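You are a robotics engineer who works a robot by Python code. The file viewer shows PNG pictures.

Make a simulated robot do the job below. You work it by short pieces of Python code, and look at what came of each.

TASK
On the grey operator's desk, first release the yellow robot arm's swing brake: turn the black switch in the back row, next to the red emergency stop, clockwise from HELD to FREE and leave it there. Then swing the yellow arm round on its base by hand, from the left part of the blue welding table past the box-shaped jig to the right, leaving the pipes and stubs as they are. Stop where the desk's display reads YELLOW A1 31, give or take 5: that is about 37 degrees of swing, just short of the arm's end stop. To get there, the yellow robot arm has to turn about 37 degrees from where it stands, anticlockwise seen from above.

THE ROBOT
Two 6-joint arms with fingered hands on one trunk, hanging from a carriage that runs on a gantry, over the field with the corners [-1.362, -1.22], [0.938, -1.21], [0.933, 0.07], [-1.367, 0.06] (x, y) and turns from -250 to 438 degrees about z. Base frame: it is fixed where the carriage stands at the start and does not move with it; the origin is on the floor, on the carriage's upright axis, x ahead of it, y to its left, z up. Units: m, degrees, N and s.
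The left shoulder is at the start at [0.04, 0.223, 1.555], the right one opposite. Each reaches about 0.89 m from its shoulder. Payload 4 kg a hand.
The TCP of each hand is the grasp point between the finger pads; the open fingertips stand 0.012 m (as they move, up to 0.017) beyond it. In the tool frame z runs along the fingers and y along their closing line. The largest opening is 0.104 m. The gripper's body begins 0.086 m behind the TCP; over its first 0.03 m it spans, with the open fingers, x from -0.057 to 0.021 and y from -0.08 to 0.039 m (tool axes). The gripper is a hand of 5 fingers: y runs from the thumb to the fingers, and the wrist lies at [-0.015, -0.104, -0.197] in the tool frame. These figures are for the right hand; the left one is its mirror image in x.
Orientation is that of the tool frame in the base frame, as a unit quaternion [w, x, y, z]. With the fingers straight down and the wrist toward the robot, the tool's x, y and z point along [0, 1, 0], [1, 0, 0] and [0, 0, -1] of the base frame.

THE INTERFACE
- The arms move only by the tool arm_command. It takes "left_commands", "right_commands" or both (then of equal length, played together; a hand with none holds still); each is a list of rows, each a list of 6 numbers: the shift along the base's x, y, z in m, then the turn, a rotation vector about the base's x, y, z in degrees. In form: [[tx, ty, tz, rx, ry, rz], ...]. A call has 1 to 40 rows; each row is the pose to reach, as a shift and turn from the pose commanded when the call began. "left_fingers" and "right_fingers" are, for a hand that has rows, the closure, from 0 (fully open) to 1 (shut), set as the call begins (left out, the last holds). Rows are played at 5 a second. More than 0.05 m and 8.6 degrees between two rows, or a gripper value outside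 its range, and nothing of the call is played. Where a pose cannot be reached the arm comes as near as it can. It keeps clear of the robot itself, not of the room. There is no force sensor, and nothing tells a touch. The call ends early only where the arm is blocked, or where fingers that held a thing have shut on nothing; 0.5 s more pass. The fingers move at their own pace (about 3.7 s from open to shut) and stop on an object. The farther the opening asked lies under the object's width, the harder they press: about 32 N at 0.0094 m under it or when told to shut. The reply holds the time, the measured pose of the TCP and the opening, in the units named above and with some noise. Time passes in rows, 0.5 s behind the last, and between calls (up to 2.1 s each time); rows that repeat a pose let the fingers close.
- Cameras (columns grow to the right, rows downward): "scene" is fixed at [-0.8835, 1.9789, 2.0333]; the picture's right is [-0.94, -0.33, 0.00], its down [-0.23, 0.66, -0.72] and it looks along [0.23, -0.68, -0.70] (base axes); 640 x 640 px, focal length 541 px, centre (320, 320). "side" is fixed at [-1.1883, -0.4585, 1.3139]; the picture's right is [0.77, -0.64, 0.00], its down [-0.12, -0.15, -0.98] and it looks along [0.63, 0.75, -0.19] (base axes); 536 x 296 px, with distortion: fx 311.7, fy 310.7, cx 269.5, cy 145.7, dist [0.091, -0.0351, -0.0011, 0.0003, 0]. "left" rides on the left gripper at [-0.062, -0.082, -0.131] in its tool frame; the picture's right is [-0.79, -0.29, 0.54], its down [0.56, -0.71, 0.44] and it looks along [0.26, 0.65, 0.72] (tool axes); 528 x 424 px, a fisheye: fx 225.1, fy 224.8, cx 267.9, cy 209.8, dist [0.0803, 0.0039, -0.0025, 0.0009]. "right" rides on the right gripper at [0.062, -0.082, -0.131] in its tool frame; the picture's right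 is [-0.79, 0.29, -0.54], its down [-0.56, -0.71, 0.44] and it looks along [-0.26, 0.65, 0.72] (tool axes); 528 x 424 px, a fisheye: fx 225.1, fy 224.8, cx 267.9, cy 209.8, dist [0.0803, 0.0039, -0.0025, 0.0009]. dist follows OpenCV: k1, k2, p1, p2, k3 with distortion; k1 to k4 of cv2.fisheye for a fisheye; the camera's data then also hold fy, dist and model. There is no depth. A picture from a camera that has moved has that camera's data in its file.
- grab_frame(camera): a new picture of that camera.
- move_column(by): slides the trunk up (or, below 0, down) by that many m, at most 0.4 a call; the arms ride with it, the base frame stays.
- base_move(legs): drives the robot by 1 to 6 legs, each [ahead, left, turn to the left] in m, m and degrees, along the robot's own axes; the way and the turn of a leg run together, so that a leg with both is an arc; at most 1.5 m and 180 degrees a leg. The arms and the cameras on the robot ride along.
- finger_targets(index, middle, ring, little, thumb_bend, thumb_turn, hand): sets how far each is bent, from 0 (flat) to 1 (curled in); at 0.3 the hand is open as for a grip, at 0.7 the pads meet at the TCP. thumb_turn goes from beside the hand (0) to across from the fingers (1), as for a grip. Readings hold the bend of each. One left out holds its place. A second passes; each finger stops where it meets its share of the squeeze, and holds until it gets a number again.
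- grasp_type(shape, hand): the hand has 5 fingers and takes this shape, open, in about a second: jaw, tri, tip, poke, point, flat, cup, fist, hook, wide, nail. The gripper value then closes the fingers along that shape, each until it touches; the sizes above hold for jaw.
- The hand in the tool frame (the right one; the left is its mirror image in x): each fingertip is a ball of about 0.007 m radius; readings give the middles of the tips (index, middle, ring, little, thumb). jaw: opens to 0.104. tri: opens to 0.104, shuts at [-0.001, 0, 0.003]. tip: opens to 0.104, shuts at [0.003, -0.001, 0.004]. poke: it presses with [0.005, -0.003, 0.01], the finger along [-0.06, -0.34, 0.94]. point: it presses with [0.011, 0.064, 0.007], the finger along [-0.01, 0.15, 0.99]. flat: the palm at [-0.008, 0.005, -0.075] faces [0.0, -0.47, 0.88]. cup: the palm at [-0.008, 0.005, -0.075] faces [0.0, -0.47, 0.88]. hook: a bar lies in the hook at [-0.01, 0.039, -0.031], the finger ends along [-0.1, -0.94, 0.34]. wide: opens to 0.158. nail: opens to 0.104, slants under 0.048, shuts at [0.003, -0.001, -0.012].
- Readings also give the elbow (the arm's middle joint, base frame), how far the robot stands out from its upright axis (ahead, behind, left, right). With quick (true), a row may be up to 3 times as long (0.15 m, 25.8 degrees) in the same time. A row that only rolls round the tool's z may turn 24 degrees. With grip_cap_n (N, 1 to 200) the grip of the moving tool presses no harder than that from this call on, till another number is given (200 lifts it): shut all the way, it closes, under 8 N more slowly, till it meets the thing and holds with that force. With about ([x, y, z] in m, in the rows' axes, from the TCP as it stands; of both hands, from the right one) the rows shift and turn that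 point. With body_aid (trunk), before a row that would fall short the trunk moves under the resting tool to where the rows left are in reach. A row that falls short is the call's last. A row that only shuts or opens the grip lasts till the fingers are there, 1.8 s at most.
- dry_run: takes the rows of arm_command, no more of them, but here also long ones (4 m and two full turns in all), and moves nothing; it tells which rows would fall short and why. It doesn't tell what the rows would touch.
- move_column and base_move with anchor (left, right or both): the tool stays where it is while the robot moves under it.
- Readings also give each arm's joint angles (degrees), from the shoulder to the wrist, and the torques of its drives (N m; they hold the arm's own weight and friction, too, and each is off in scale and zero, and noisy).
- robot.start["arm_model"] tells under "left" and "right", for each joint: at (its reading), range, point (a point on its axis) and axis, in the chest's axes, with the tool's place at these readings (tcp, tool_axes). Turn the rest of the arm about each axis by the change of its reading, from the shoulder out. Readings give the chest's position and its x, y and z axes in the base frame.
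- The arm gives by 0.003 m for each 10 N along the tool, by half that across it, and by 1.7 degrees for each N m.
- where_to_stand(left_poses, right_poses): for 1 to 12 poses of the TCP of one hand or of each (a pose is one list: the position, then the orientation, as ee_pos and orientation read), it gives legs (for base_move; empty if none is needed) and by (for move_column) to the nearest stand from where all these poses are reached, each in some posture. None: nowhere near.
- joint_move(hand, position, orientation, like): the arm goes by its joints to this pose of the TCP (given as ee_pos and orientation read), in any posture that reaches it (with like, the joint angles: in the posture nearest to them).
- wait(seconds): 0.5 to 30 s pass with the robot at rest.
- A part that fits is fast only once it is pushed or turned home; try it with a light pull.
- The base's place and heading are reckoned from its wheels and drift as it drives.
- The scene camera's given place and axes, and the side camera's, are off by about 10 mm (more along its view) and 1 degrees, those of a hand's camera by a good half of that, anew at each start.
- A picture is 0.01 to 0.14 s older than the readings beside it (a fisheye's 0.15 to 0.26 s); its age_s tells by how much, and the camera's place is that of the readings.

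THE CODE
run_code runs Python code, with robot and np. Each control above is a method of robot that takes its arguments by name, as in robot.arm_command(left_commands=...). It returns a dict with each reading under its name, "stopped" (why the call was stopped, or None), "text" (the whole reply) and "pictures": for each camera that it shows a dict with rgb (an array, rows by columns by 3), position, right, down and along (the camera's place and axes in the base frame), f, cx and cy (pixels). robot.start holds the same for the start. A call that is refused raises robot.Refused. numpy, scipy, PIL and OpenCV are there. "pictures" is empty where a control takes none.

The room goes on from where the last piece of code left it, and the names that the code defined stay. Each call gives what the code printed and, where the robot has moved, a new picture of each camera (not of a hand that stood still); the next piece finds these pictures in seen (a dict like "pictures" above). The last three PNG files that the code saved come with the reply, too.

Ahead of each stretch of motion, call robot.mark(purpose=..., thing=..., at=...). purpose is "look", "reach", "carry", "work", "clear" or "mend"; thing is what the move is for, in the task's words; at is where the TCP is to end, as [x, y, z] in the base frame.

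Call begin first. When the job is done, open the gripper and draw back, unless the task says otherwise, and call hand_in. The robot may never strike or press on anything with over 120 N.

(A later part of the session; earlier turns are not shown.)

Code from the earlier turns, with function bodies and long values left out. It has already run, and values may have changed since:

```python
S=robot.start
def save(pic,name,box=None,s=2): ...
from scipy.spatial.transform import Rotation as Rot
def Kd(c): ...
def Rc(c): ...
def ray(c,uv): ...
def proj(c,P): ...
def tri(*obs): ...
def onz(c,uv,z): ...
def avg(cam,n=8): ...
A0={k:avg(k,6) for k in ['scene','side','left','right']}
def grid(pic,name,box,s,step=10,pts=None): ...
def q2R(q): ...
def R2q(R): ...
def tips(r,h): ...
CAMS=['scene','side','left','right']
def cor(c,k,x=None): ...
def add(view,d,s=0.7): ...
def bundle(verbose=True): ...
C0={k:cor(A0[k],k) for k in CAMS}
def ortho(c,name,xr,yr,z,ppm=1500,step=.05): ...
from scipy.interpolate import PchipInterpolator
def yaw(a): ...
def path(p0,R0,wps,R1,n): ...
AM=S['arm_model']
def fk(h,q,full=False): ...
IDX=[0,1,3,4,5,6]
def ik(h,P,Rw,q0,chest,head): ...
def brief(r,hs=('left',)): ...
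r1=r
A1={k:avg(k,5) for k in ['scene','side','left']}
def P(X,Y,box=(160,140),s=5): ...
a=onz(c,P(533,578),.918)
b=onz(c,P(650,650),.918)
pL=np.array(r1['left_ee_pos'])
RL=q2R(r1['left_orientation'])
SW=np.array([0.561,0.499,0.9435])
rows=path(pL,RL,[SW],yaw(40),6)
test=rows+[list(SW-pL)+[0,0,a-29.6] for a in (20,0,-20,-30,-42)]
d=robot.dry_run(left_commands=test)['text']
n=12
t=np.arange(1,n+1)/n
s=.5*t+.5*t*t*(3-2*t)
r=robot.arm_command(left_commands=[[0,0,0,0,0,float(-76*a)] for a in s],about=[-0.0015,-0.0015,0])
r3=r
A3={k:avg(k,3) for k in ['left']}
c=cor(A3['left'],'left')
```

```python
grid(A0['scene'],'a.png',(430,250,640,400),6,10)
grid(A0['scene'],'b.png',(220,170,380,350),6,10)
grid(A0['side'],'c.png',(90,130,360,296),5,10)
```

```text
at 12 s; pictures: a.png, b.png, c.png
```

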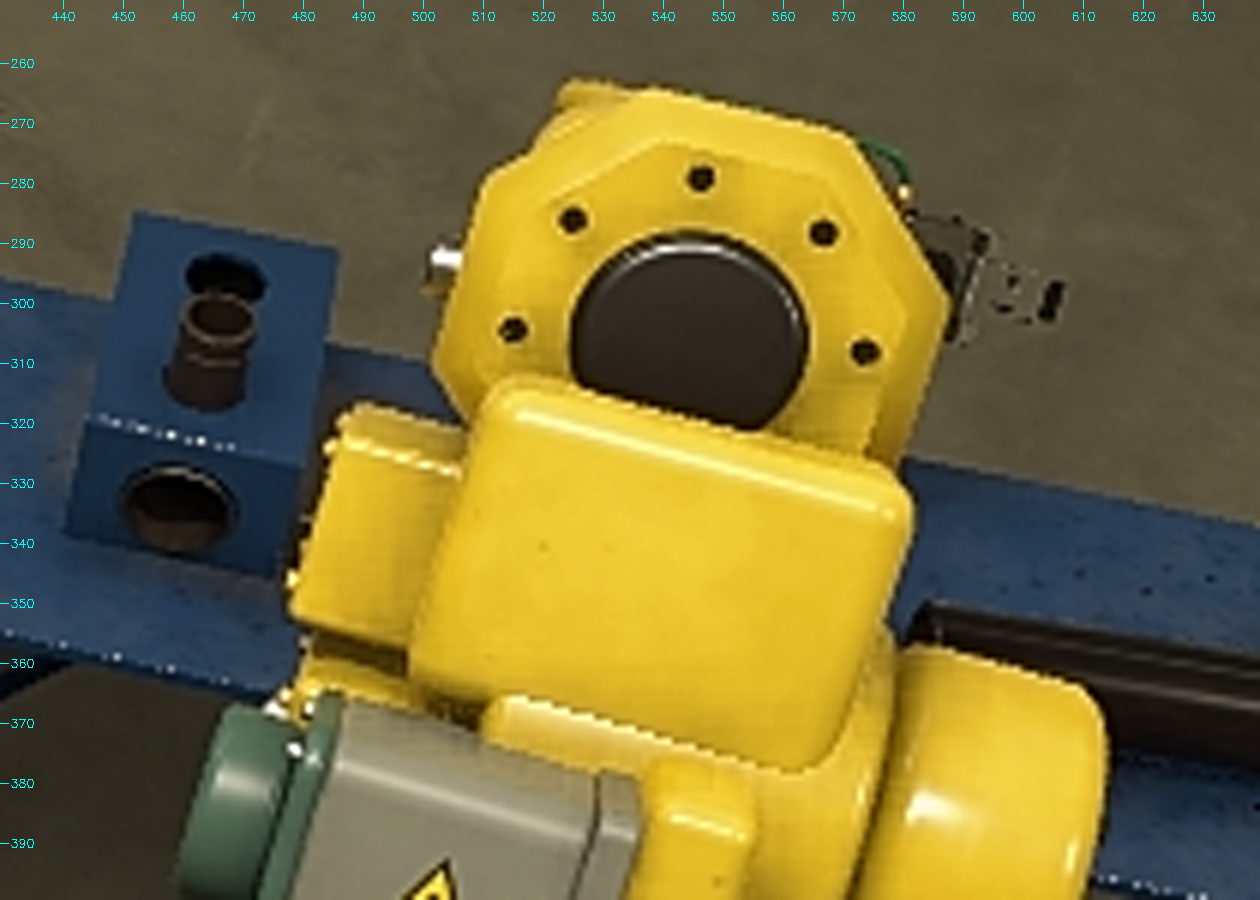

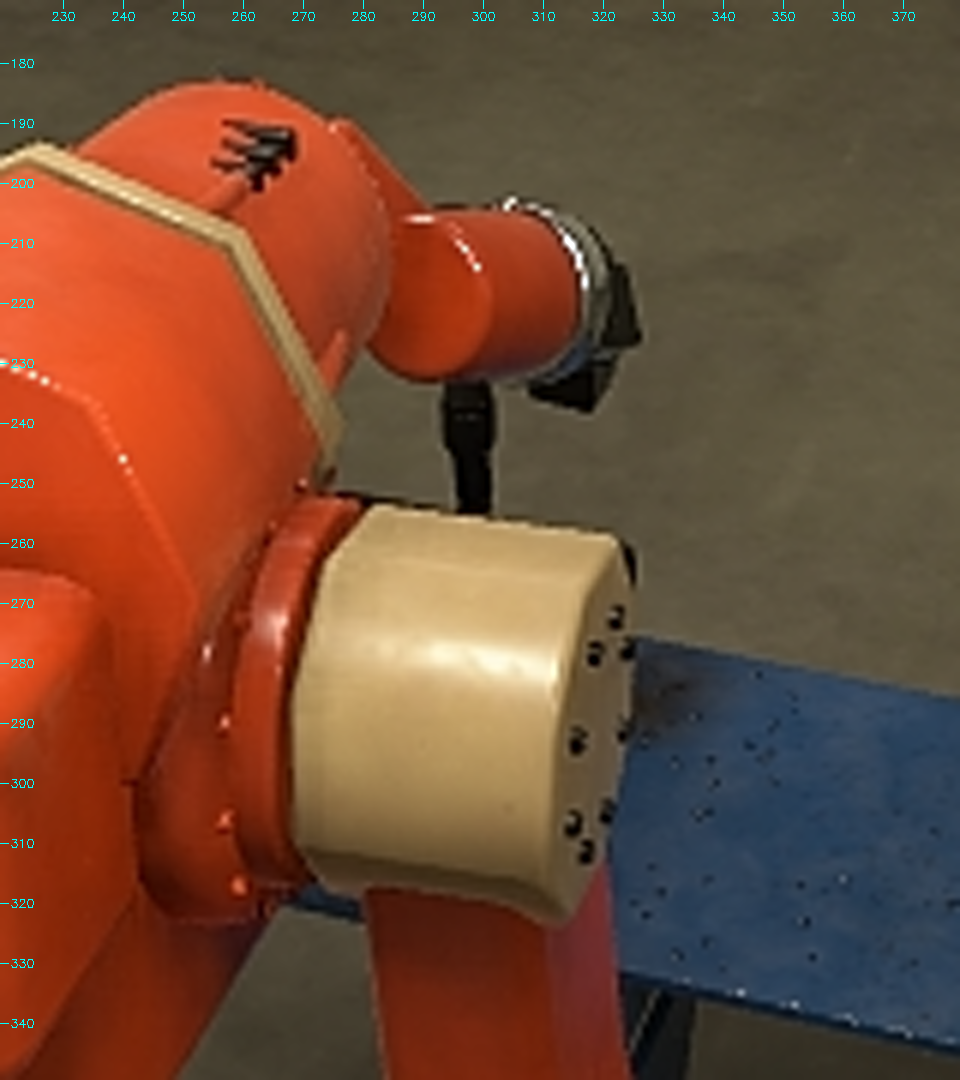

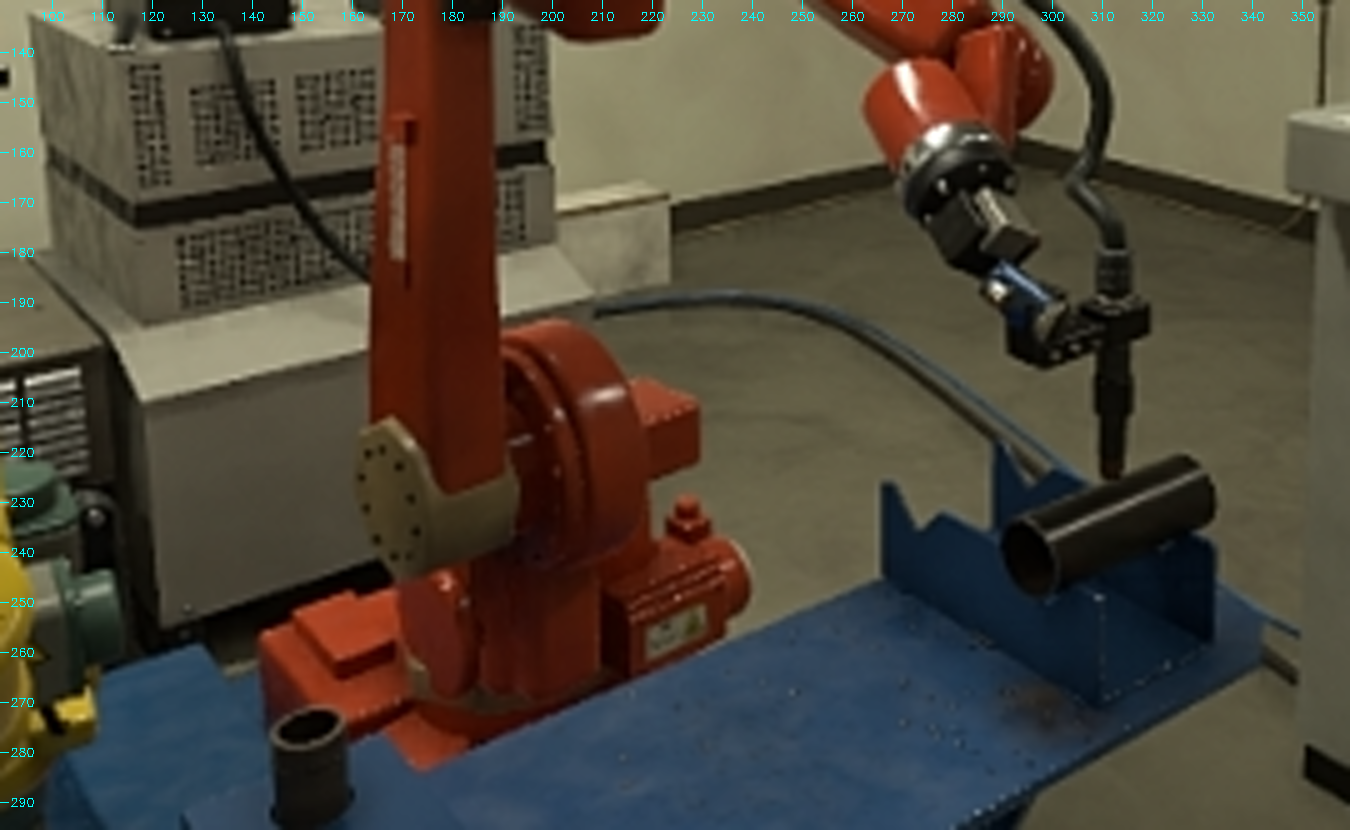

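```python
add('scene0',dict(stub=(465.9,302.3),boxa=(443.5,318.5),boxb=(479.5,326.3),rcap=(319.5,291.7),rcap2=(336.5,451)),.7)
add('side0',dict(stub=(151.2,274.3),boxa=(165.5,277),boxb=(126,292),rcap=(167,104.4),rcap2=(167.5,230.3)),.7)
add('scene0',dict(stain=(331,285),conn=(502,294),mcap=(416,494),rflange=(316,219),torch=(297.3,242)),2)
add('side0',dict(stain=(297,270.5),conn=(80.5,114),mcap=(111,252),rflange=(280,163),torch=(312,210)),2)
PT=bundle()
C0={k:cor(A0[k],k) for k in CAMS}
zt=PT['stain'][2]
for uv in [(325,275.5),(380,285),(580,325.5),(640,336),(380,345),(612,397)]: print('table',onz(C0['scene'],uv,zt))
for z in (.75,.8,.85,.9,.95,1.0): print(z,'grip tip',onz(C0['scene'],(605,300),z),'wrist cap',onz(C0['side'],(69,252),z),'brass',onz(C0['side'],(28,284),z),onz(C0['scene'],(580,281.5),z))
for z in (.1,.2,.25,.3,.35,.4): print(z,'base disc',[onz(C0['scene'],uv,z)[:2] for uv in [(417,612),(440,630),(470,634),(490,618),(497,595),(496,578)]])
grid(A0['scene'],'a.png',(370,460,550,640),6,10)
```

```text
scene [-2.4  1.5 -8.8] [ 0.5   0.4  -0.93]
side [ 1.3 -5.2 -1.8] [-0.08  0.5   0.1 ]
left [-1.5 -4.7 -0. ] [ 0.06  0.14 -0.19]
right [-0.7 -0.9 -3. ] [-0.04 -0.03 -0.51]
black [0.6529 0.2313 0.9274]
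blue [0.7322 0.2319 0.9276]
boxa [-0.8381  0.5346  0.6609]
boxb [-0.9642  0.5367  0.6631]
conn [-0.9684  0.9805  1.199 ]
gray [0.8079 0.2327 0.9269]
green [0.4114 0.2302 0.9296]
mcap [-0.8797  1.1482  0.5024]
minus [0.4933 0.2308 0.929 ]
orange [0.9529 0.2337 0.9271]
plus [0.5723 0.231  0.9285]
rcap [-0.573   1.1186  1.2162]
rcap2 [-0.6139  1.107   0.5456]
rflange [-0.3464  0.5122  0.9817]
stain [-0.3589  0.3773  0.5649]
stub [-0.8997  0.4897  0.7197]
sw [0.5616 0.4997 0.9262]
torch [-0.2351  0.4149  0.7826]
yellow [0.8778 0.233  0.9268]
table [-0.3163  0.3273  0.5649]
table [-0.5519  0.3161  0.5649]
table [-1.3295  0.3128  0.5649]
table [-1.539   0.3029  0.5649]
table [-0.6349  0.6426  0.5649]
table [-1.4304  0.6338  0.5649]
0.75 grip tip [-1.3551  0.3661  0.75  ] wrist cap [-1.0788  0.7543  0.75  ] brass [-1.1923  0.6257  0.75  ] [-1.2734  0.289   0.75  ]
0.8 grip tip [-1.3368  0.429   0.8   ] wrist cap [-1.0883  0.6477  0.8   ] brass [-1.1919  0.5303  0.8   ] [-1.2583  0.3549  0.8   ]
0.85 grip tip [-1.3185  0.4919  0.85  ] wrist cap [-1.0979  0.5411  0.85  ] brass [-1.1915  0.435   0.85  ] [-1.2431  0.4208  0.85  ]
0.9 grip tip [-1.3002  0.5548  0.9   ] wrist cap [-1.1075  0.4344  0.9   ] brass [-1.1911  0.3397  0.9   ] [-1.228   0.4867  0.9   ]
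0.95 grip tip [-1.2819  0.6176  0.95  ] wrist cap [-1.1171  0.3278  0.95  ] brass [-1.1907  0.2443  0.95  ] [-1.2129  0.5525  0.95  ]
1.0 grip tip [-1.2636  0.6805  1.    ] wrist cap [-1.1266  0.2211  1.    ] brass [-1.1903  0.149   1.    ] [-1.1978  0.6184  1.    ]
0.1 base disc [array([-0.9661,  1.3378]), array([-1.0468,  1.367 ]), array([-1.1394,  1.3481]), array([-1.1946,  1.2804]), array([-1.2089,  1.2015]), array([-1.2001,  1.1469])]
0.2 base disc [array([-0.9619,  1.3713]), array([-1.0384,  1.399 ]), array([-1.1262,  1.381 ]), array([-1.1786,  1.3168]), array([-1.1922,  1.242 ]), array([-1.1838,  1.1902])]
0.25 base disc [array([-0.9597,  1.388 ]), array([-1.0342,  1.4149]), array([-1.1197,  1.3975]), array([-1.1706,  1.335 ]), array([-1.1838,  1.2622]), array([-1.1756,  1.2118])]
0.3 base disc [array([-0.9576,  1.4048]), array([-1.03  ,  1.4309]), array([-1.1131,  1.414 ]), array([-1.1625,  1.3533]), array([-1.1754,  1.2825]), array([-1.1675,  1.2335])]
0.35 base disc [array([-0.9555,  1.4215]), array([-1.0257,  1.4469]), array([-1.1065,  1.4305]), array([-1.1545,  1.3715]), array([-1.167 ,  1.3027]), array([-1.1593,  1.2552])]
0.4 base disc [array([-0.9534,  1.4382]), array([-1.0215,  1.4629]), array([-1.0999,  1.4469]), array([-1.1465,  1.3897]), array([-1.1586,  1.323 ]), array([-1.1511,  1.2768])]
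at 12 s; pictures: a.png
```

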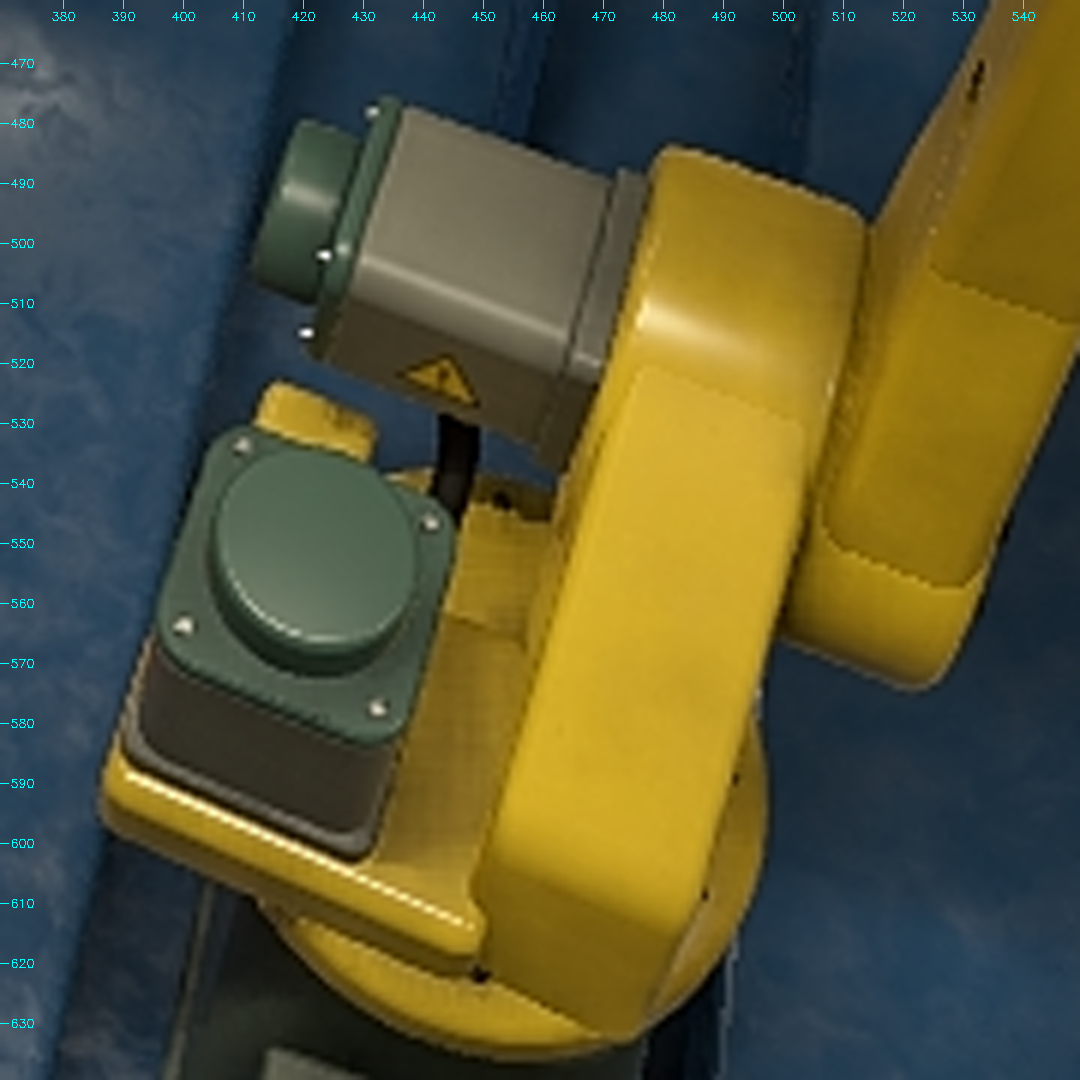

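```python
AX=np.array([-1.03,1.285,0])
nT=np.array([0,-.47,.88]); nT/=np.linalg.norm(nT); fT=np.array([0,nT[2],-nT[1]]); palmT=np.array([.008,.005,-.075])
def un(a):
    a=np.radians(a); return np.array([np.sin(a),-np.cos(a),0]),np.array([np.cos(a),np.sin(a),0])
def pushpose(a,rad=.68,z=.95,off=.06,pitch=33,back=0,tilt=0):
    u,n=un(a); f=-u*np.sin(np.radians(pitch))+np.array([0,0,-1])*np.cos(np.radians(pitch))
    palm=AX+u*rad-n*off+[0,0,z]-f*back
    t=np.radians(tilt); f2=f*np.cos(t)+n*np.sin(t); n2=n*np.cos(t)-f*np.sin(t)
    R=Rot.from_matrix(np.array([f2,n2,np.cross(f2,n2)]).T@np.array([fT,nT,np.cross(fT,nT)]))
    return palm-R.apply(palmT),R
import itertools,time
rg=np.array(AM['left']['range'])
t0=time.time(); out=[]
for hd,sx,cz,pitch in itertools.product([0,30,60,90],[-1.1,-.95,-.8],[1.554,1.4],[15,35,55]):
    sh=Rot.from_euler('z',hd,degrees=True).apply([.04,.223,0]); ch=np.array([sx-sh[0],.03,cz])
    q=np.array([0,40,0,70,-40,-40,0.]); qs=[]; ok=True
    for a,off,back in [(-6,.1,.15),(-6,.1,0),(3,.06,0),(12,.06,0),(22,.06,0),(32,.06,0)]:
        p,R=pushpose(a,off=off,back=back,pitch=pitch); q,e,pts=ik('left',p,R,q,ch,hd); qs.append(q)
        if e>.005: ok=False;break
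    if ok:
        qs=np.array(qs); m=np.minimum(qs-rg[:,0],rg[:,1]-qs)[:,IDX].min()
        print(hd,ch.round(2),pitch,'margin',round(m),'elbow min',qs[:,3].min().round(),'q5',qs[:,4].round(),'q6',qs[:,5].round(),'q7',qs[:,6].round())
print(time.time()-t0)
```

```text
2.5425236225128174
at 12 s; pictures: none, as the robot has not moved
```

```python
seeds=[[0,40,0,70,a,b,c] for a in (-90,0,90) for b in (-50,50) for c in (-90,0,90)]
def allik(h,p,R,ch,hd):
    sol=[]
    for s_ in seeds:
        q,e,pts=ik(h,p,R,s_,ch,hd)
        if e<.005 and not any(np.abs(q-x).max()<3 for x in sol): sol.append(q)
    return sol
for hd,ch in [(0,[-1.0,.03,1.554]),(0,[-1.0,.03,1.4]),(45,[-.85,.03,1.4]),(90,[-.75,.03,1.35])]:
    print(hd,ch)
    for a,off,back in [(-6,.1,.15),(-6,.1,0),(12,.06,0),(32,.06,0)]:
        p,R=pushpose(a,off=off,back=back); print('  ',a,p,p+R.apply([.015,-.104,-.197]),[q.round() for q in allik('left',p,R,np.array(ch),hd)])
```

```text
0 [-1.0, 0.03, 1.554]
   -6 [-1.1385  0.5542  1.0542] [-1.2744  0.4548  1.2008] []
   -6 [-1.1299  0.6354  0.9284] [-1.2658  0.536   1.075 ] [array([ -54.,   33.,    0.,   35., -149.,  -41.,  -10.]), array([-57.,  25.,   0.,  54.,  48.,  33., 143.])]
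   12 [-0.8852  0.6447  0.9284] [-0.9837  0.5081  1.075 ] [array([ -46.,   31.,    0.,   70.,  -51.,  -25., -104.]), array([-47.,  44.,   0.,  85., 159.,  35.,  56.])]
   32 [-0.6749  0.7328  0.9284] [-0.7208  0.5708  1.075 ] [array([  -0.,   28.,    0.,   45.,  -19.,  -40., -140.])]
0 [-1.0, 0.03, 1.4]
   -6 [-1.1385  0.5542  1.0542] [-1.2744  0.4548  1.2008] []
   -6 [-1.1299  0.6354  0.9284] [-1.2658  0.536   1.075 ] []
   12 [-0.8852  0.6447  0.9284] [-0.9837  0.5081  1.075 ] []
   32 [-0.6749  0.7328  0.9284] [-0.7208  0.5708  1.075 ] [array([ -21.,   46.,    0.,   89.,    3.,  -68., -139.]), array([ -20.,   64.,    0.,   84., -159.,   64.,   38.])]
45 [-0.85, 0.03, 1.4]
   -6 [-1.1385  0.5542  1.0542] [-1.2744  0.4548  1.2008] []
   -6 [-1.1299  0.6354  0.9284] [-1.2658  0.536   1.075 ] []
   12 [-0.8852  0.6447  0.9284] [-0.9837  0.5081  1.075 ] [array([ -28.,   59.,    0.,  104., -157.,   37.,   -8.]), array([-28.,  35.,   0., 110.,   5., -44., 164.])]
   32 [-0.6749  0.7328  0.9284] [-0.7208  0.5708  1.075 ] [array([ 16.,   1.,   0.,  74., -25., -58., 167.])]
90 [-0.75, 0.03, 1.35]
   -6 [-1.1385  0.5542  1.0542] [-1.2744  0.4548  1.2008] [array([  14.,   53.,    0.,   77.,  -95.,   74., -117.]), array([ 10.,  52.,   0., 102.,  79., -74.,  87.])]
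   -6 [-1.1299  0.6354  0.9284] [-1.2658  0.536   1.075 ] [array([  32.,   34.,    0.,   41., -110.,   70., -141.]), array([ 29.,  29.,   0.,  66.,  60., -76.,  63.])]
   12 [-0.8852  0.6447  0.9284] [-0.9837  0.5081  1.075 ] [array([  17.,    9.,    0.,   81., -150.,   64.,  -90.]), array([ 17.,  -7.,   0.,  90.,  12., -71.,  94.])]
   32 [-0.6749  0.7328  0.9284] [-0.7208  0.5708  1.075 ] [array([ 36., -20.,   0.,  53., 161.,  50., -52.])]
at 12 s; pictures: none, as the robot has not moved
```

```python
out=[]
for hd,cx,cy,cz,pitch in itertools.product([60,75,90],[-.8,-.72,-.65,-.58],[.04,-.04],[1.554,1.45,1.35],[35,55]):
    ch=np.array([cx,cy,cz])
    q=np.array([10,45,0,90,60,-70,80.]); qs=[]; ok=True
    for a,off,back in [(-6,.1,.15),(-6,.1,0),(3,.06,0),(12,.06,0),(22,.06,0),(33,.06,0)]:
        p,R=pushpose(a,off=off,back=back,pitch=pitch); q,e,pts=ik('left',p,R,q,ch,hd); qs.append(q)
        if e>.005: ok=False;break
    if ok:
        qs=np.array(qs); m=min(np.minimum(qs-rg[:,0],rg[:,1]-qs)[:,IDX].min(),qs[:,3].min()-20)
        out.append((m,hd,ch,pitch,qs))
for m,hd,ch,pitch,qs in sorted(out,key=lambda o:-o[0])[:25]:
    print(hd,ch.round(2),pitch,'margin',round(m),'q2',qs[:,1].round(),'q4',qs[:,3].round(),'q5',qs[:,4].round(),'q6',qs[:,5].round(),'q7',qs[:,6].round())
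print([(round(o[0]),o[1],o[2],o[3]) for o in out if o[2][2]>1.5])
```

```text
[]
at 12 s; pictures: none, as the robot has not moved
```

```python
for hd,ch in [(90,[-.6,.04,1.35]),(75,[-.7,.04,1.35]),(60,[-.75,.04,1.4])]:
    q=np.array([10,45,0,90,60,-70,80.]); print(hd,ch)
    for a,off,back in [(-6,.1,.15),(-6,.1,0),(3,.06,0),(12,.06,0),(22,.06,0),(33,.06,0)]:
        p,R=pushpose(a,off=off,back=back,pitch=35); q,e,pts=ik('left',p,R,q,np.array(ch),hd); print('  ',a,q.round(),round(e,4))
```

```text
90 [-0.6, 0.04, 1.35]
   -6 [ 18.  60.   0.  73.  93. -78.  60.] 0.0
   -6 [ 51.  38.   0.  21.  65. -73.  32.] 0.0817
   3 [ 18.  32.   0.  79.  59. -68.  75.] 0.0
   12 [ 15.  16.   0.  91.  35. -68.  93.] 0.0
   22 [ 18.  -5.   0.  87.   7. -65. 103.] 0.0
   33 [ 28. -21.   0.  64. -21. -51. 125.] 0.0
75 [-0.7, 0.04, 1.35]
   -6 [-36.  97.   0.  72. 164. -51.  31.] 0.2542
   -6 [ -2.  60.   0.  73.  98. -53.  60.] 0.0
   3 [-10.  48.   0. 102.  58. -47. 104.] 0.0
   12 [ -2.  22.   0. 107.  27. -62. 115.] 0.0
   22 [  9.  -3.   0.  97.  -1. -65. 118.] 0.0
   33 [ 24. -17.   0.  71. -28. -55. 139.] 0.0
60 [-0.75, 0.04, 1.4]
   -6 [-39.  82.   0.  54. 164. -66.  23.] 0.4904
   -6 [-38.  76.   0.  71. 153. -29.  31.] 0.0
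   3 [-48.  85.   0. 101. 164.   7.  37.] 0.1437
   12 [-27.  44.   0. 103. 164.  23.   1.] 0.3867
   22 [ -3.  16.   0.  99. 164.  54. -28.] 0.2875
   33 [ 17.   6.   0.  80. 164.  59. -30.] 0.0649
at 12 s; pictures: none, as the robot has not moved
```

```python
def zarm(rad): return 1.22-(rad-.235)*.605
def score(hd,cx,cy,cz,pitch,rad,tilt=0,steps=[(-6,.11,.1),(-6,.08,0),(3,.06,0),(12,.06,0),(22,.06,0),(33,.06,0)]):
    ch=np.array([cx,cy,cz]); q=np.array([10,45,0,90,60,-70,80.]); qs=[]
    for a,off,back in steps:
        p,R=pushpose(a,rad=rad,z=zarm(rad),off=off,back=back,pitch=pitch,tilt=tilt); q,e,pts=ik('left',p,R,q,ch,hd); qs.append(q)
        if e>.005: return -50-e,None
    qs=np.array(qs); mg=np.minimum(qs-rg[:,0],rg[:,1]-qs); mg[:,1]*=2
    return min(mg[:,IDX].min(),qs[:,3].min()-25,np.abs(qs[:,5]).min()-25),qs
rng=np.random.default_rng(0); out=[]; t0=time.time()
while time.time()-t0<40:
    x=[rng.uniform(60,110),rng.uniform(-.8,-.5),rng.uniform(-.08,.05),rng.uniform(1.2,1.554),rng.uniform(20,70),rng.uniform(.64,.76)]
    m,qs=score(*x)
    if qs is not None: out.append((m,x,qs))
print(len(out))
for m,x,qs in sorted(out,key=lambda o:-o[0])[:15]+sorted([o for o in out if o[1][3]>1.48],key=lambda o:-o[0])[:5]:
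    print(np.round(x,2),'margin',round(m),'q2',qs[:,1].round(),'q4',qs[:,3].round(),'q5',qs[:,4].round(),'q6',qs[:,5].round(),'q7',qs[:,6].round())
```

```text
42
[75.14 -0.66 -0.04  1.27 29.83  0.69] margin 27 q2 [74. 54. 50. 31.  7. -9.] q4 [70. 55. 90. 99. 92. 65.] q5 [103.  79.  67.  40.  10. -13.] q6 [-72. -78. -66. -75. -79. -67.] q7 [ 69.  62.  99. 116. 121. 136.]
[74.08 -0.65 -0.02  1.26 31.46  0.64] margin 27 q2 [75. 55. 55. 37. 13. -4.] q4 [67. 52. 89. 99. 94. 71.] q5 [102.  78.  71.  45.  15.  -9.] q6 [-76. -80. -66. -75. -81. -72.] q7 [ 69.  61.  99. 117. 122. 133.]
[76.75 -0.61  0.02  1.25 24.22  0.67] margin 25 q2 [75. 59. 65. 47. 17. -5.] q4 [ 62.  53.  93. 106. 104.  85.] q5 [99. 81. 83. 56. 24. -4.] q6 [-87. -86. -65. -75. -90. -84.] q7 [ 67.  61. 100. 122. 126. 132.]
[76.76 -0.6  -0.03  1.24 21.26  0.75] margin 21 q2 [73. 58. 65. 44. 13. -9.] q4 [ 58.  46.  92. 106. 103.  81.] q5 [98. 79. 84. 55. 21. -6.] q6 [-88. -87. -63. -74. -89. -80.] q7 [ 63.  57.  99. 122. 126. 133.]
[63.64 -0.73 -0.06  1.36 24.9   0.66] margin 21 q2 [82. 55. 51. 35. 15.  2.] q4 [67. 46. 81. 88. 79. 48.] q5 [119.  83.  68.  41.  16.  -6.] q6 [-57. -70. -58. -65. -68. -56.] q7 [ 68.  62. 102. 121. 130. 145.]
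[78.12 -0.67 -0.01  1.24 40.35  0.64] margin 19 q2 [ 78.  53.  46.  25.   2. -13.] q4 [ 80.  65.  94. 101.  93.  67.] q5 [109.  81.  61.  32.   3. -22.] q6 [-61. -73. -65. -74. -76. -64.] q7 [ 69.  65.  98. 111. 115. 132.]
[77.22 -0.67  0.05  1.4  32.94  0.67] margin 18 q2 [ 75.  49.  41.  22.   0. -14.] q4 [77. 58. 90. 97. 90. 64.] q5 [117.  87.  62.  32.   5. -22.] q6 [-49. -63. -52. -58. -59. -50.] q7 [ 57.  53.  91. 108. 116. 138.]
[80.18 -0.61  0.    1.26 37.31  0.65] margin 18 q2 [ 67.  50.  49.  32.   8. -10.] q4 [63. 43. 87. 99. 95. 74.] q5 [ 96.  75.  69.  42.  12. -15.] q6 [-79. -80. -65. -71. -76. -67.] q7 [ 61.  50.  90. 109. 115. 127.]
[77.92 -0.62 -0.01  1.21 21.56  0.69] margin 18 q2 [ 68.  56.  58.  39.  10. -10.] q4 [ 63.  56.  94. 105. 101.  80.] q5 [87. 75. 76. 52. 20. -6.] q6 [-97. -92. -77. -87. -97. -86.] q7 [ 72.  67. 104. 122. 125. 133.]
[76.62 -0.67 -0.05  1.22 55.52  0.65] margin 16 q2 [ 87.  55.  48.  26.   2. -12.] q4 [75. 61. 93. 99. 90. 60.] q5 [141.  92.  61.  27.  -4. -36.] q6 [-41. -60. -48. -58. -59. -48.] q7 [ 42.  52.  92. 107. 112. 137.]
[78.48 -0.7  -0.08  1.27 33.62  0.7 ] margin 14 q2 [ 61.  43.  34.  15.  -5. -16.] q4 [75. 54. 86. 91. 79. 40.] q5 [ 88.  70.  52.  26.  -0. -24.] q6 [-74. -76. -70. -74. -69. -51.] q7 [ 73.  61.  94. 107. 117. 144.]
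[78.77 -0.65 -0.05  1.26 39.43  0.72] margin 14 q2 [ 79.  53.  48.  26.  -1. -16.] q4 [ 73.  58.  94. 102.  94.  65.] q5 [120.  87.  65.  33.   2. -26.] q6 [-56. -69. -55. -66. -68. -56.] q7 [ 56.  54.  94. 110. 114. 135.]
[73.92 -0.69 -0.08  1.3  49.44  0.7 ] margin 12 q2 [ 84.  53.  43.  22.  -0. -12.] q4 [74. 58. 90. 95. 83. 45.] q5 [144.  96.  58.  24.  -7. -43.] q6 [-37. -55. -42. -50. -50. -39.] q7 [ 36.  47.  91. 108. 118. 153.]
[77.21 -0.66  0.    1.38 31.28  0.66] margin 10 q2 [ 63.  44.  39.  23.   4. -10.] q4 [66. 35. 80. 89. 82. 56.] q5 [ 96.  74.  61.  36.   9. -16.] q6 [-68. -71. -60. -63. -62. -51.] q7 [ 62.  45.  87. 105. 116. 137.]
[73.14 -0.78 -0.06  1.29 27.71  0.68] margin 9 q2 [ 70.  47.  33.  13.  -6. -15.] q4 [89. 73. 93. 93. 77. 34.] q5 [ 92.  70.  47.  22.  -2. -22.] q6 [-66. -74. -76. -80. -73. -53.] q7 [ 90.  81. 106. 115. 124. 150.]
at 12 s; pictures: none, as the robot has not moved
```

```python
def Rz(a): return Rot.from_euler('z',a,degrees=True)
def camat(h,p,R):
    c0=C0[h]; R0=q2R(S[h+'_orientation']); p0=np.array(S[h+'_ee_pos']); D=R*R0.inv(); c=dict(c0)
    c['position']=p+D.apply(c0['position']-p0)
    for k in ['right','down','along']: c[k]=D.apply(c0[k])
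    return c
pL=np.array(r3['left_ee_pos']); RL=q2R(r3['left_orientation']); pR=np.array(r3['right_ee_pos']); RR=q2R(r3['right_orientation'])
Rp=Rz(-72)*pushpose(-6,pitch=30)[1]
print(np.degrees((Rp*RL.inv()).as_rotvec()))
ST=np.array([-.68,0,0]); B0=np.array([.12,0,0])
fore=np.array([AX+un(-6)[0]*r_+[0,0,zarm(r_)] for r_ in (.3,.5,.68,.83)]+[AX+[0,0,.3],[-1.35,.37,.76]])
for nm,Rt in [('s.4',Rot.from_rotvec((Rp*RL.inv()).as_rotvec()*.4)*RL),('s.55',Rot.from_rotvec((Rp*RL.inv()).as_rotvec()*.55)*RL),('s.7',Rot.from_rotvec((Rp*RL.inv()).as_rotvec()*.7)*RL),('y30',yaw(30))]:
  for pt in [np.array([.30,.28,1.1])]:
    c=camat('left',ST+Rz(72).apply(pt),Rz(72)*Rt)
    q=r3['left_joint angles']
    for row in path(pL,RL,[B0+pt],Rt,8):
        q,e,pts=ik('left',pL+row[:3],Rot.from_rotvec(np.radians(row[3:]))*RL,q,B0+[0,0,1.554],0)
    print(nm,q.round(),round(e,3),pts[3]-B0,proj(c,fore).round().tolist(),proj(camat('left',B0+pt,Rt),SW).round())
for pt,Rt in [([.30,-.22,1.08],yaw(0)),([.30,-.15,1.08],yaw(0)),([.30,-.2,1.08],yaw(20)),([.30,-.28,1.08],yaw(20))]:
    q=r3['right_joint angles']; es=[]
    for row in path(pR,RR,[B0+pt],Rt,8):
        q,e,pts=ik('right',pR+row[:3],Rot.from_rotvec(np.radians(row[3:]))*RR,q,B0+[0,0,1.554],0); es.append(e)
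    c=camat('right',ST+Rz(72).apply(pt)-[0,0,.2],Rz(72)*Rt)
    print(pt,q.round(),round(max(es),3),pts[3]-B0,ST+Rz(72).apply(pt),proj(c,[[.8,.63,1.07]]).round())
```

```text
[-65.7514  42.208  103.8494]
s.4 [-37.  40.   0. 132.  38. -49.  40.] 0.0 [-0.0954  0.4461  1.3277] [[53.0, 60.0], [63.0, 143.0], [90.0, 244.0], [129.0, 330.0], [167.0, 191.0], [91.0, 404.0]] [[132. 240.]]
s.55 [-40.  42.   0. 131.  37. -46.  59.] 0.0 [-0.1015  0.4518  1.3373] [[109.0, -20.0], [92.0, 67.0], [90.0, 176.0], [103.0, 272.0], [178.0, 143.0], [44.0, 330.0]] [[132. 186.]]
s.7 [-42.  41.   0. 130.  36. -43.  79.] 0.0 [-0.1103  0.4507  1.3421] [[192.0, -83.0], [147.0, 0.0], [110.0, 109.0], [94.0, 207.0], [204.0, 100.0], [20.0, 245.0]] [[150. 133.]]
y30 [-28. -15.   0. 131. -26. -68.  21.] 0.0 [-0.0888  0.1343  1.246 ] [[166.0, 66.0], [181.0, 134.0], [202.0, 215.0], [225.0, 288.0], [298.0, 163.0], [193.0, 338.0]] [[232. 214.]]
[0.3, -0.22, 1.08] [ -34.    1.    0.  135.  164.   63. -172.] 0.267 [-0.1253 -0.2289  1.2507] [-0.3781  0.2173  1.08  ] [[500. 202.]]
[0.3, -0.15, 1.08] [ -34.   -9.    0.  133.  164.   59. -172.] 0.26 [-0.1272 -0.1696  1.2565] [-0.4446  0.239   1.08  ] [[503. 210.]]
[0.3, -0.2, 1.08] [ -43.    7.    0.  134.  164.   41. -172.] 0.506 [-0.1707 -0.2638  1.2833] [-0.3971  0.2235  1.08  ] [[536. 293.]]
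[0.3, -0.28, 1.08] [-54.  88.   0. 134. 164.  26. -93.] 0.483 [ 0.0498 -0.567   1.5237] [-0.321   0.1988  1.08  ] [[533. 281.]]
at 12 s; pictures: none, as the robot has not moved
```

```python
for a,pt in [(55,[.28,.38,1.1]),(65,[.26,.39,1.1]),(75,[.25,.40,1.1]),(65,[.25,.36,1.08])]:
    Rt=yaw(a); pt=np.array(pt)
    c=camat('left',ST+Rz(72).apply(pt),Rz(72)*Rt)
    q=r3['left_joint angles']; es=[]
    for row in path(pL,RL,[B0+pt],Rt,8):
        q,e,pts=ik('left',pL+row[:3],Rot.from_rotvec(np.radians(row[3:]))*RL,q,B0+[0,0,1.554],0); es.append(e)
    print(a,q.round(),round(max(es),3),pts[3]-B0,ST+Rz(72).apply(pt),proj(c,fore).round().tolist(),proj(camat('left',B0+pt,Rt),SW).round())
for pt,a in [([.30,-.25,1.05],-20),([.30,-.25,1.05],-35),([.28,-.3,1.05],-35),([.28,-.33,1.05],-45),([.28,-.28,1.08],-45)]:
    q=r3['right_joint angles']; es=[]; Rt=yaw(a)
    for row in path(pR,RR,[B0+pt],Rt,8):
        q,e,pts=ik('right',pR+row[:3],Rot.from_rotvec(np.radians(row[3:]))*RR,q,B0+[0,0,1.554],0); es.append(e)
    c=camat('right',ST+Rz(72).apply(pt)-[0,0,.2],Rz(72)*Rt)
    print(pt,a,q.round(),round(max(es),3),pts[3]-B0,ST+Rz(72).apply(pt),proj(c,[[.8,.63,1.07]]).round())
```

```text
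55 [-29.   9.   0. 129. -24. -81.  61.] 0.0 [-0.1004  0.2765  1.2429] [-0.9549  0.3837  1.1   ] [[275.0, -19.0], [277.0, 62.0], [278.0, 161.0], [278.0, 247.0], [378.0, 131.0], [223.0, 280.0]] [[315. 173.]]
65 [-31.   9.   0. 129. -27. -86.  70.] 0.0 [-0.1064  0.2771  1.2458] [-0.9706  0.3678  1.1   ] [[324.0, -46.0], [318.0, 39.0], [308.0, 142.0], [296.0, 230.0], [410.0, 124.0], [235.0, 254.0]] [[345. 159.]]
75 [-29.  10.   0. 128. -28. -92.  78.] 0.0 [-0.0998  0.2805  1.2434] [-0.9832  0.3614  1.1   ] [[377.0, -67.0], [362.0, 23.0], [338.0, 131.0], [314.0, 220.0], [445.0, 125.0], [249.0, 234.0]] [[376. 155.]]
65 [-32.  -1.   0. 127. -34. -79.  66.] 0.0 [-0.1143  0.2165  1.245 ] [-0.9451  0.349   1.08  ] [[312.0, -51.0], [305.0, 30.0], [295.0, 129.0], [285.0, 215.0], [406.0, 119.0], [228.0, 244.0]] [[330. 143.]]
[0.3, -0.25, 1.05] -20 [ -32.   10.    0.  131.  164.   65. -147.] 0.124 [-0.1149 -0.2854  1.2516] [-0.3495  0.2081  1.05  ] [[458. 119.]]
[0.3, -0.25, 1.05] -35 [ -29.   11.    0.  131.  164.   73. -136.] 0.014 [-0.0996 -0.2896  1.2451] [-0.3495  0.2081  1.05  ] [[418.  67.]]
[0.28, -0.3, 1.05] -35 [ -34.   21.    0.  132.  164.   72. -126.] 0.089 [-0.114  -0.3484  1.2713] [-0.3082  0.1736  1.05  ] [[412.  60.]]
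[0.28, -0.33, 1.05] -45 [ -32.   25.    0.  130.  164.   78. -116.] 0.085 [-0.0998 -0.3703  1.2745] [-0.2796  0.1643  1.05  ] [[379.  25.]]
[0.28, -0.28, 1.08] -45 [ -31.   18.    0.  137.  164.   84. -124.] 0.018 [-0.1002 -0.3294  1.2568] [-0.3272  0.1798  1.08  ] [[379.  34.]]
at 12 s; pictures: none, as the robot has not moved
```

```python
def path2(p0,R0,wps,R1,n,r0=0.,r1=1.):
    pts=np.vstack([p0]+list(wps)); d=np.r_[0,np.cumsum(np.linalg.norm(np.diff(pts,axis=0),axis=1)+1e-9)]; d/=d[-1]
    f=PchipInterpolator(d,pts); rv=np.degrees((R1*R0.inv()).as_rotvec())
    t=np.arange(1,n+1)/n; s=.5*t+.5*t*t*(3-2*t)
    w=np.clip((t-r0)/(r1-r0),0,1); w=.6*w+.4*w*w*(3-2*w)
    return [list(map(float,np.r_[f(a)-p0,rv*b])) for a,b in zip(s,w)]
TL=B0+[.28,.38,1.11]; TR=B0+[.31,-.21,1.07]
rowsL=path2(pL,RL,[pL+[0,0,.045],pL+[-.05,-.035,.125],TL],yaw(55),17,r0=.17)
rowsR=path2(pR,RR,[TR],yaw(-38),17)
print(np.round(rowsL,3)[:6],np.abs(np.diff(np.array(rowsL)[:,5])).max())
d=robot.dry_run(left_commands=rowsL,right_commands=rowsR)['text']; print(d)
if 'fall short' not in d:
    robot.mark(purpose='clear',thing='black swing brake switch',at=TL.tolist())
    r=robot.arm_command(left_commands=[[0,0,0,0,0,0]],left_fingers=0.7); brief(r)
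    if r['left_opening']>.02:
        r=robot.arm_command(left_commands=rowsL,right_commands=rowsR,left_fingers=0.0,grip_cap_n=200); brief(r,('left','right'))
    r4=r; A4={k:avg(k,4) for k in ['left','scene']}
    grid(A4['scene'],'a.png',(70,135,190,225),8)
    ortho(cor(A4['left'],'left'),'b.png',(.35,.95),(.2,.65),.95,2000,.05)
    print(r['stands out'])
```

```text
[[ 0.     0.     0.011 -0.     0.     0.   ]
 [ 0.     0.     0.024 -0.     0.     0.   ]
 [ 0.     0.     0.038 -0.001  0.     0.431]
 [-0.001 -0.001  0.054 -0.007  0.002  4.916]
 [-0.006 -0.004  0.071 -0.014  0.004 10.322]
 [-0.016 -0.011  0.089 -0.022  0.007 16.495]] 7.686830140204812
right hand would fall short: row 1, 2, 3, 4, 5, 6, 7, 8, 9, 10, 11, 12, 13, 14, 15, 16, 17 (row 1: the arm would meet the robot's body; short by 0.011 m and 1.0 degrees; another posture of the arm reaches the last pose; with body_aid the robot looks for a place from which the rows are in reach)
left fingertips at the last pose, as now bent (base frame): [[0.408, 0.383, 1.106], [0.394, 0.391, 1.106], [0.374, 0.391, 1.176], [0.359, 0.399, 1.18], [0.392, 0.368, 1.107]]
right fingertips at the last pose, as now bent (base frame): [[0.481, -0.238, 1.067], [0.469, -0.255, 1.066], [0.456, -0.272, 1.07], [0.438, -0.288, 1.088], [0.382, -0.175, 1.068]]
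at 12 s; pictures: scene, side
```

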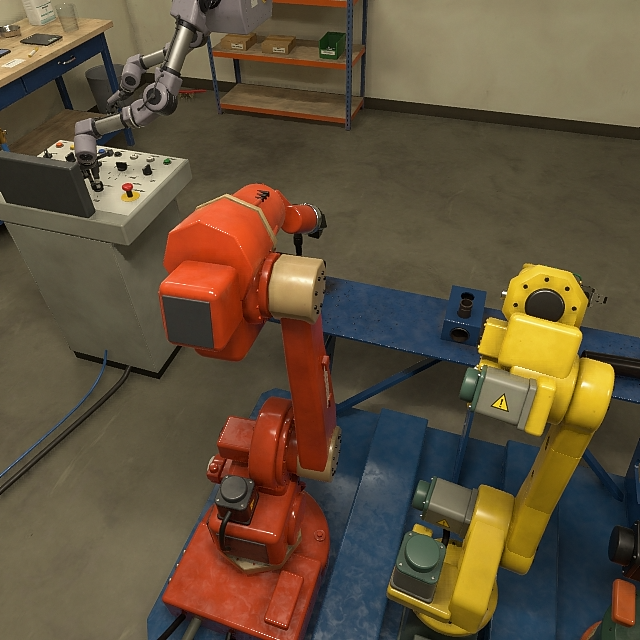

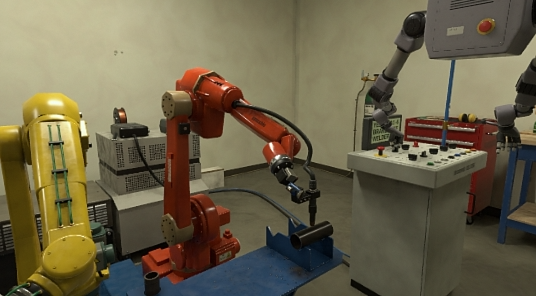

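```python
good=None
for wp,TR,a in [([.69,-.10,.995],B0+[.31,-.22,1.07],-38),([.70,-.13,.99],B0+[.31,-.24,1.07],-42),([.72,-.13,.985],B0+[.31,-.26,1.07],-45)]:
    rowsR=path2(pR,RR,[wp,TR],yaw(a),17)
    d=robot.dry_run(left_commands=rowsL,right_commands=rowsR)['text']; print(d[:300])
    if 'fall short' not in d: good=rowsR; break
if good:
    robot.mark(purpose='clear',thing='black swing brake switch',at=TL.tolist())
    r=robot.arm_command(left_commands=[[0,0,0,0,0,0]],left_fingers=0.7); brief(r)
    if r['left_opening']>.02:
        r=robot.arm_command(left_commands=rowsL,right_commands=rowsR,left_fingers=0.0,grip_cap_n=200); brief(r,('left','right'))
    r4=r; A4={k:avg(k,4) for k in ['left','scene']}
    grid(A4['scene'],'a.png',(70,135,190,225),8)
    ortho(cor(A4['left'],'left'),'b.png',(.35,.95),(.2,.65),.95,2000,.05)
    print(r['stands out'])
```

```text
every row is in reach
left fingertips at the last pose, as now bent (base frame): [[0.408, 0.383, 1.106], [0.394, 0.391, 1.106], [0.374, 0.391, 1.176], [0.359, 0.399, 1.18], [0.392, 0.368, 1.107]]
right fingertips at the last pose, as now bent (base frame): [[0.481, -0.248, 1.067], [0.469, -0.265, 1
t 13.4 stopped None base [0.1192, 0.0005, -0.1] chest [0.1197, -0.0003, 1.5534]
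left [0.5626, 0.4982, 0.9443] [  0.    0.2 -35.5] open 0.0321 q [9.9, 34.8, 0.0, 59.5, 70.8, -56.2, -68.1] tau [9.72, 10.2, 0.46, 5.63, -0.01, 0.28, 0.05]
t 17.3 stopped None base [0.1192, 0.0005, -0.1] chest [0.1197, -0.0002, 1.5534]
left [0.3975, 0.3813, 1.1103] [-0.4 -0.3 55. ] open 0.1019 q [-29.5, 9.6, 0.0, 131.2, -23.5, -82.6, 60.5] tau [0.3, 2.47, 0.41, 7.19, -1.09, 0.39, 0.03]
right [0.4288, -0.2219, 1.0692] [  0.1  -0.1 -38. ] open 0.104 q [-27.8, 1.4, 0.0, 133.5, 158.3, 76.2, -141.3] tau [0.92, -0.04, 1.06, 8.44, 0.5, -0.42, 0.05]
[0.373, 0.163, 0.453, 0.309]
at 17 s; pictures: scene, right, left, side, a.png, b.png
```

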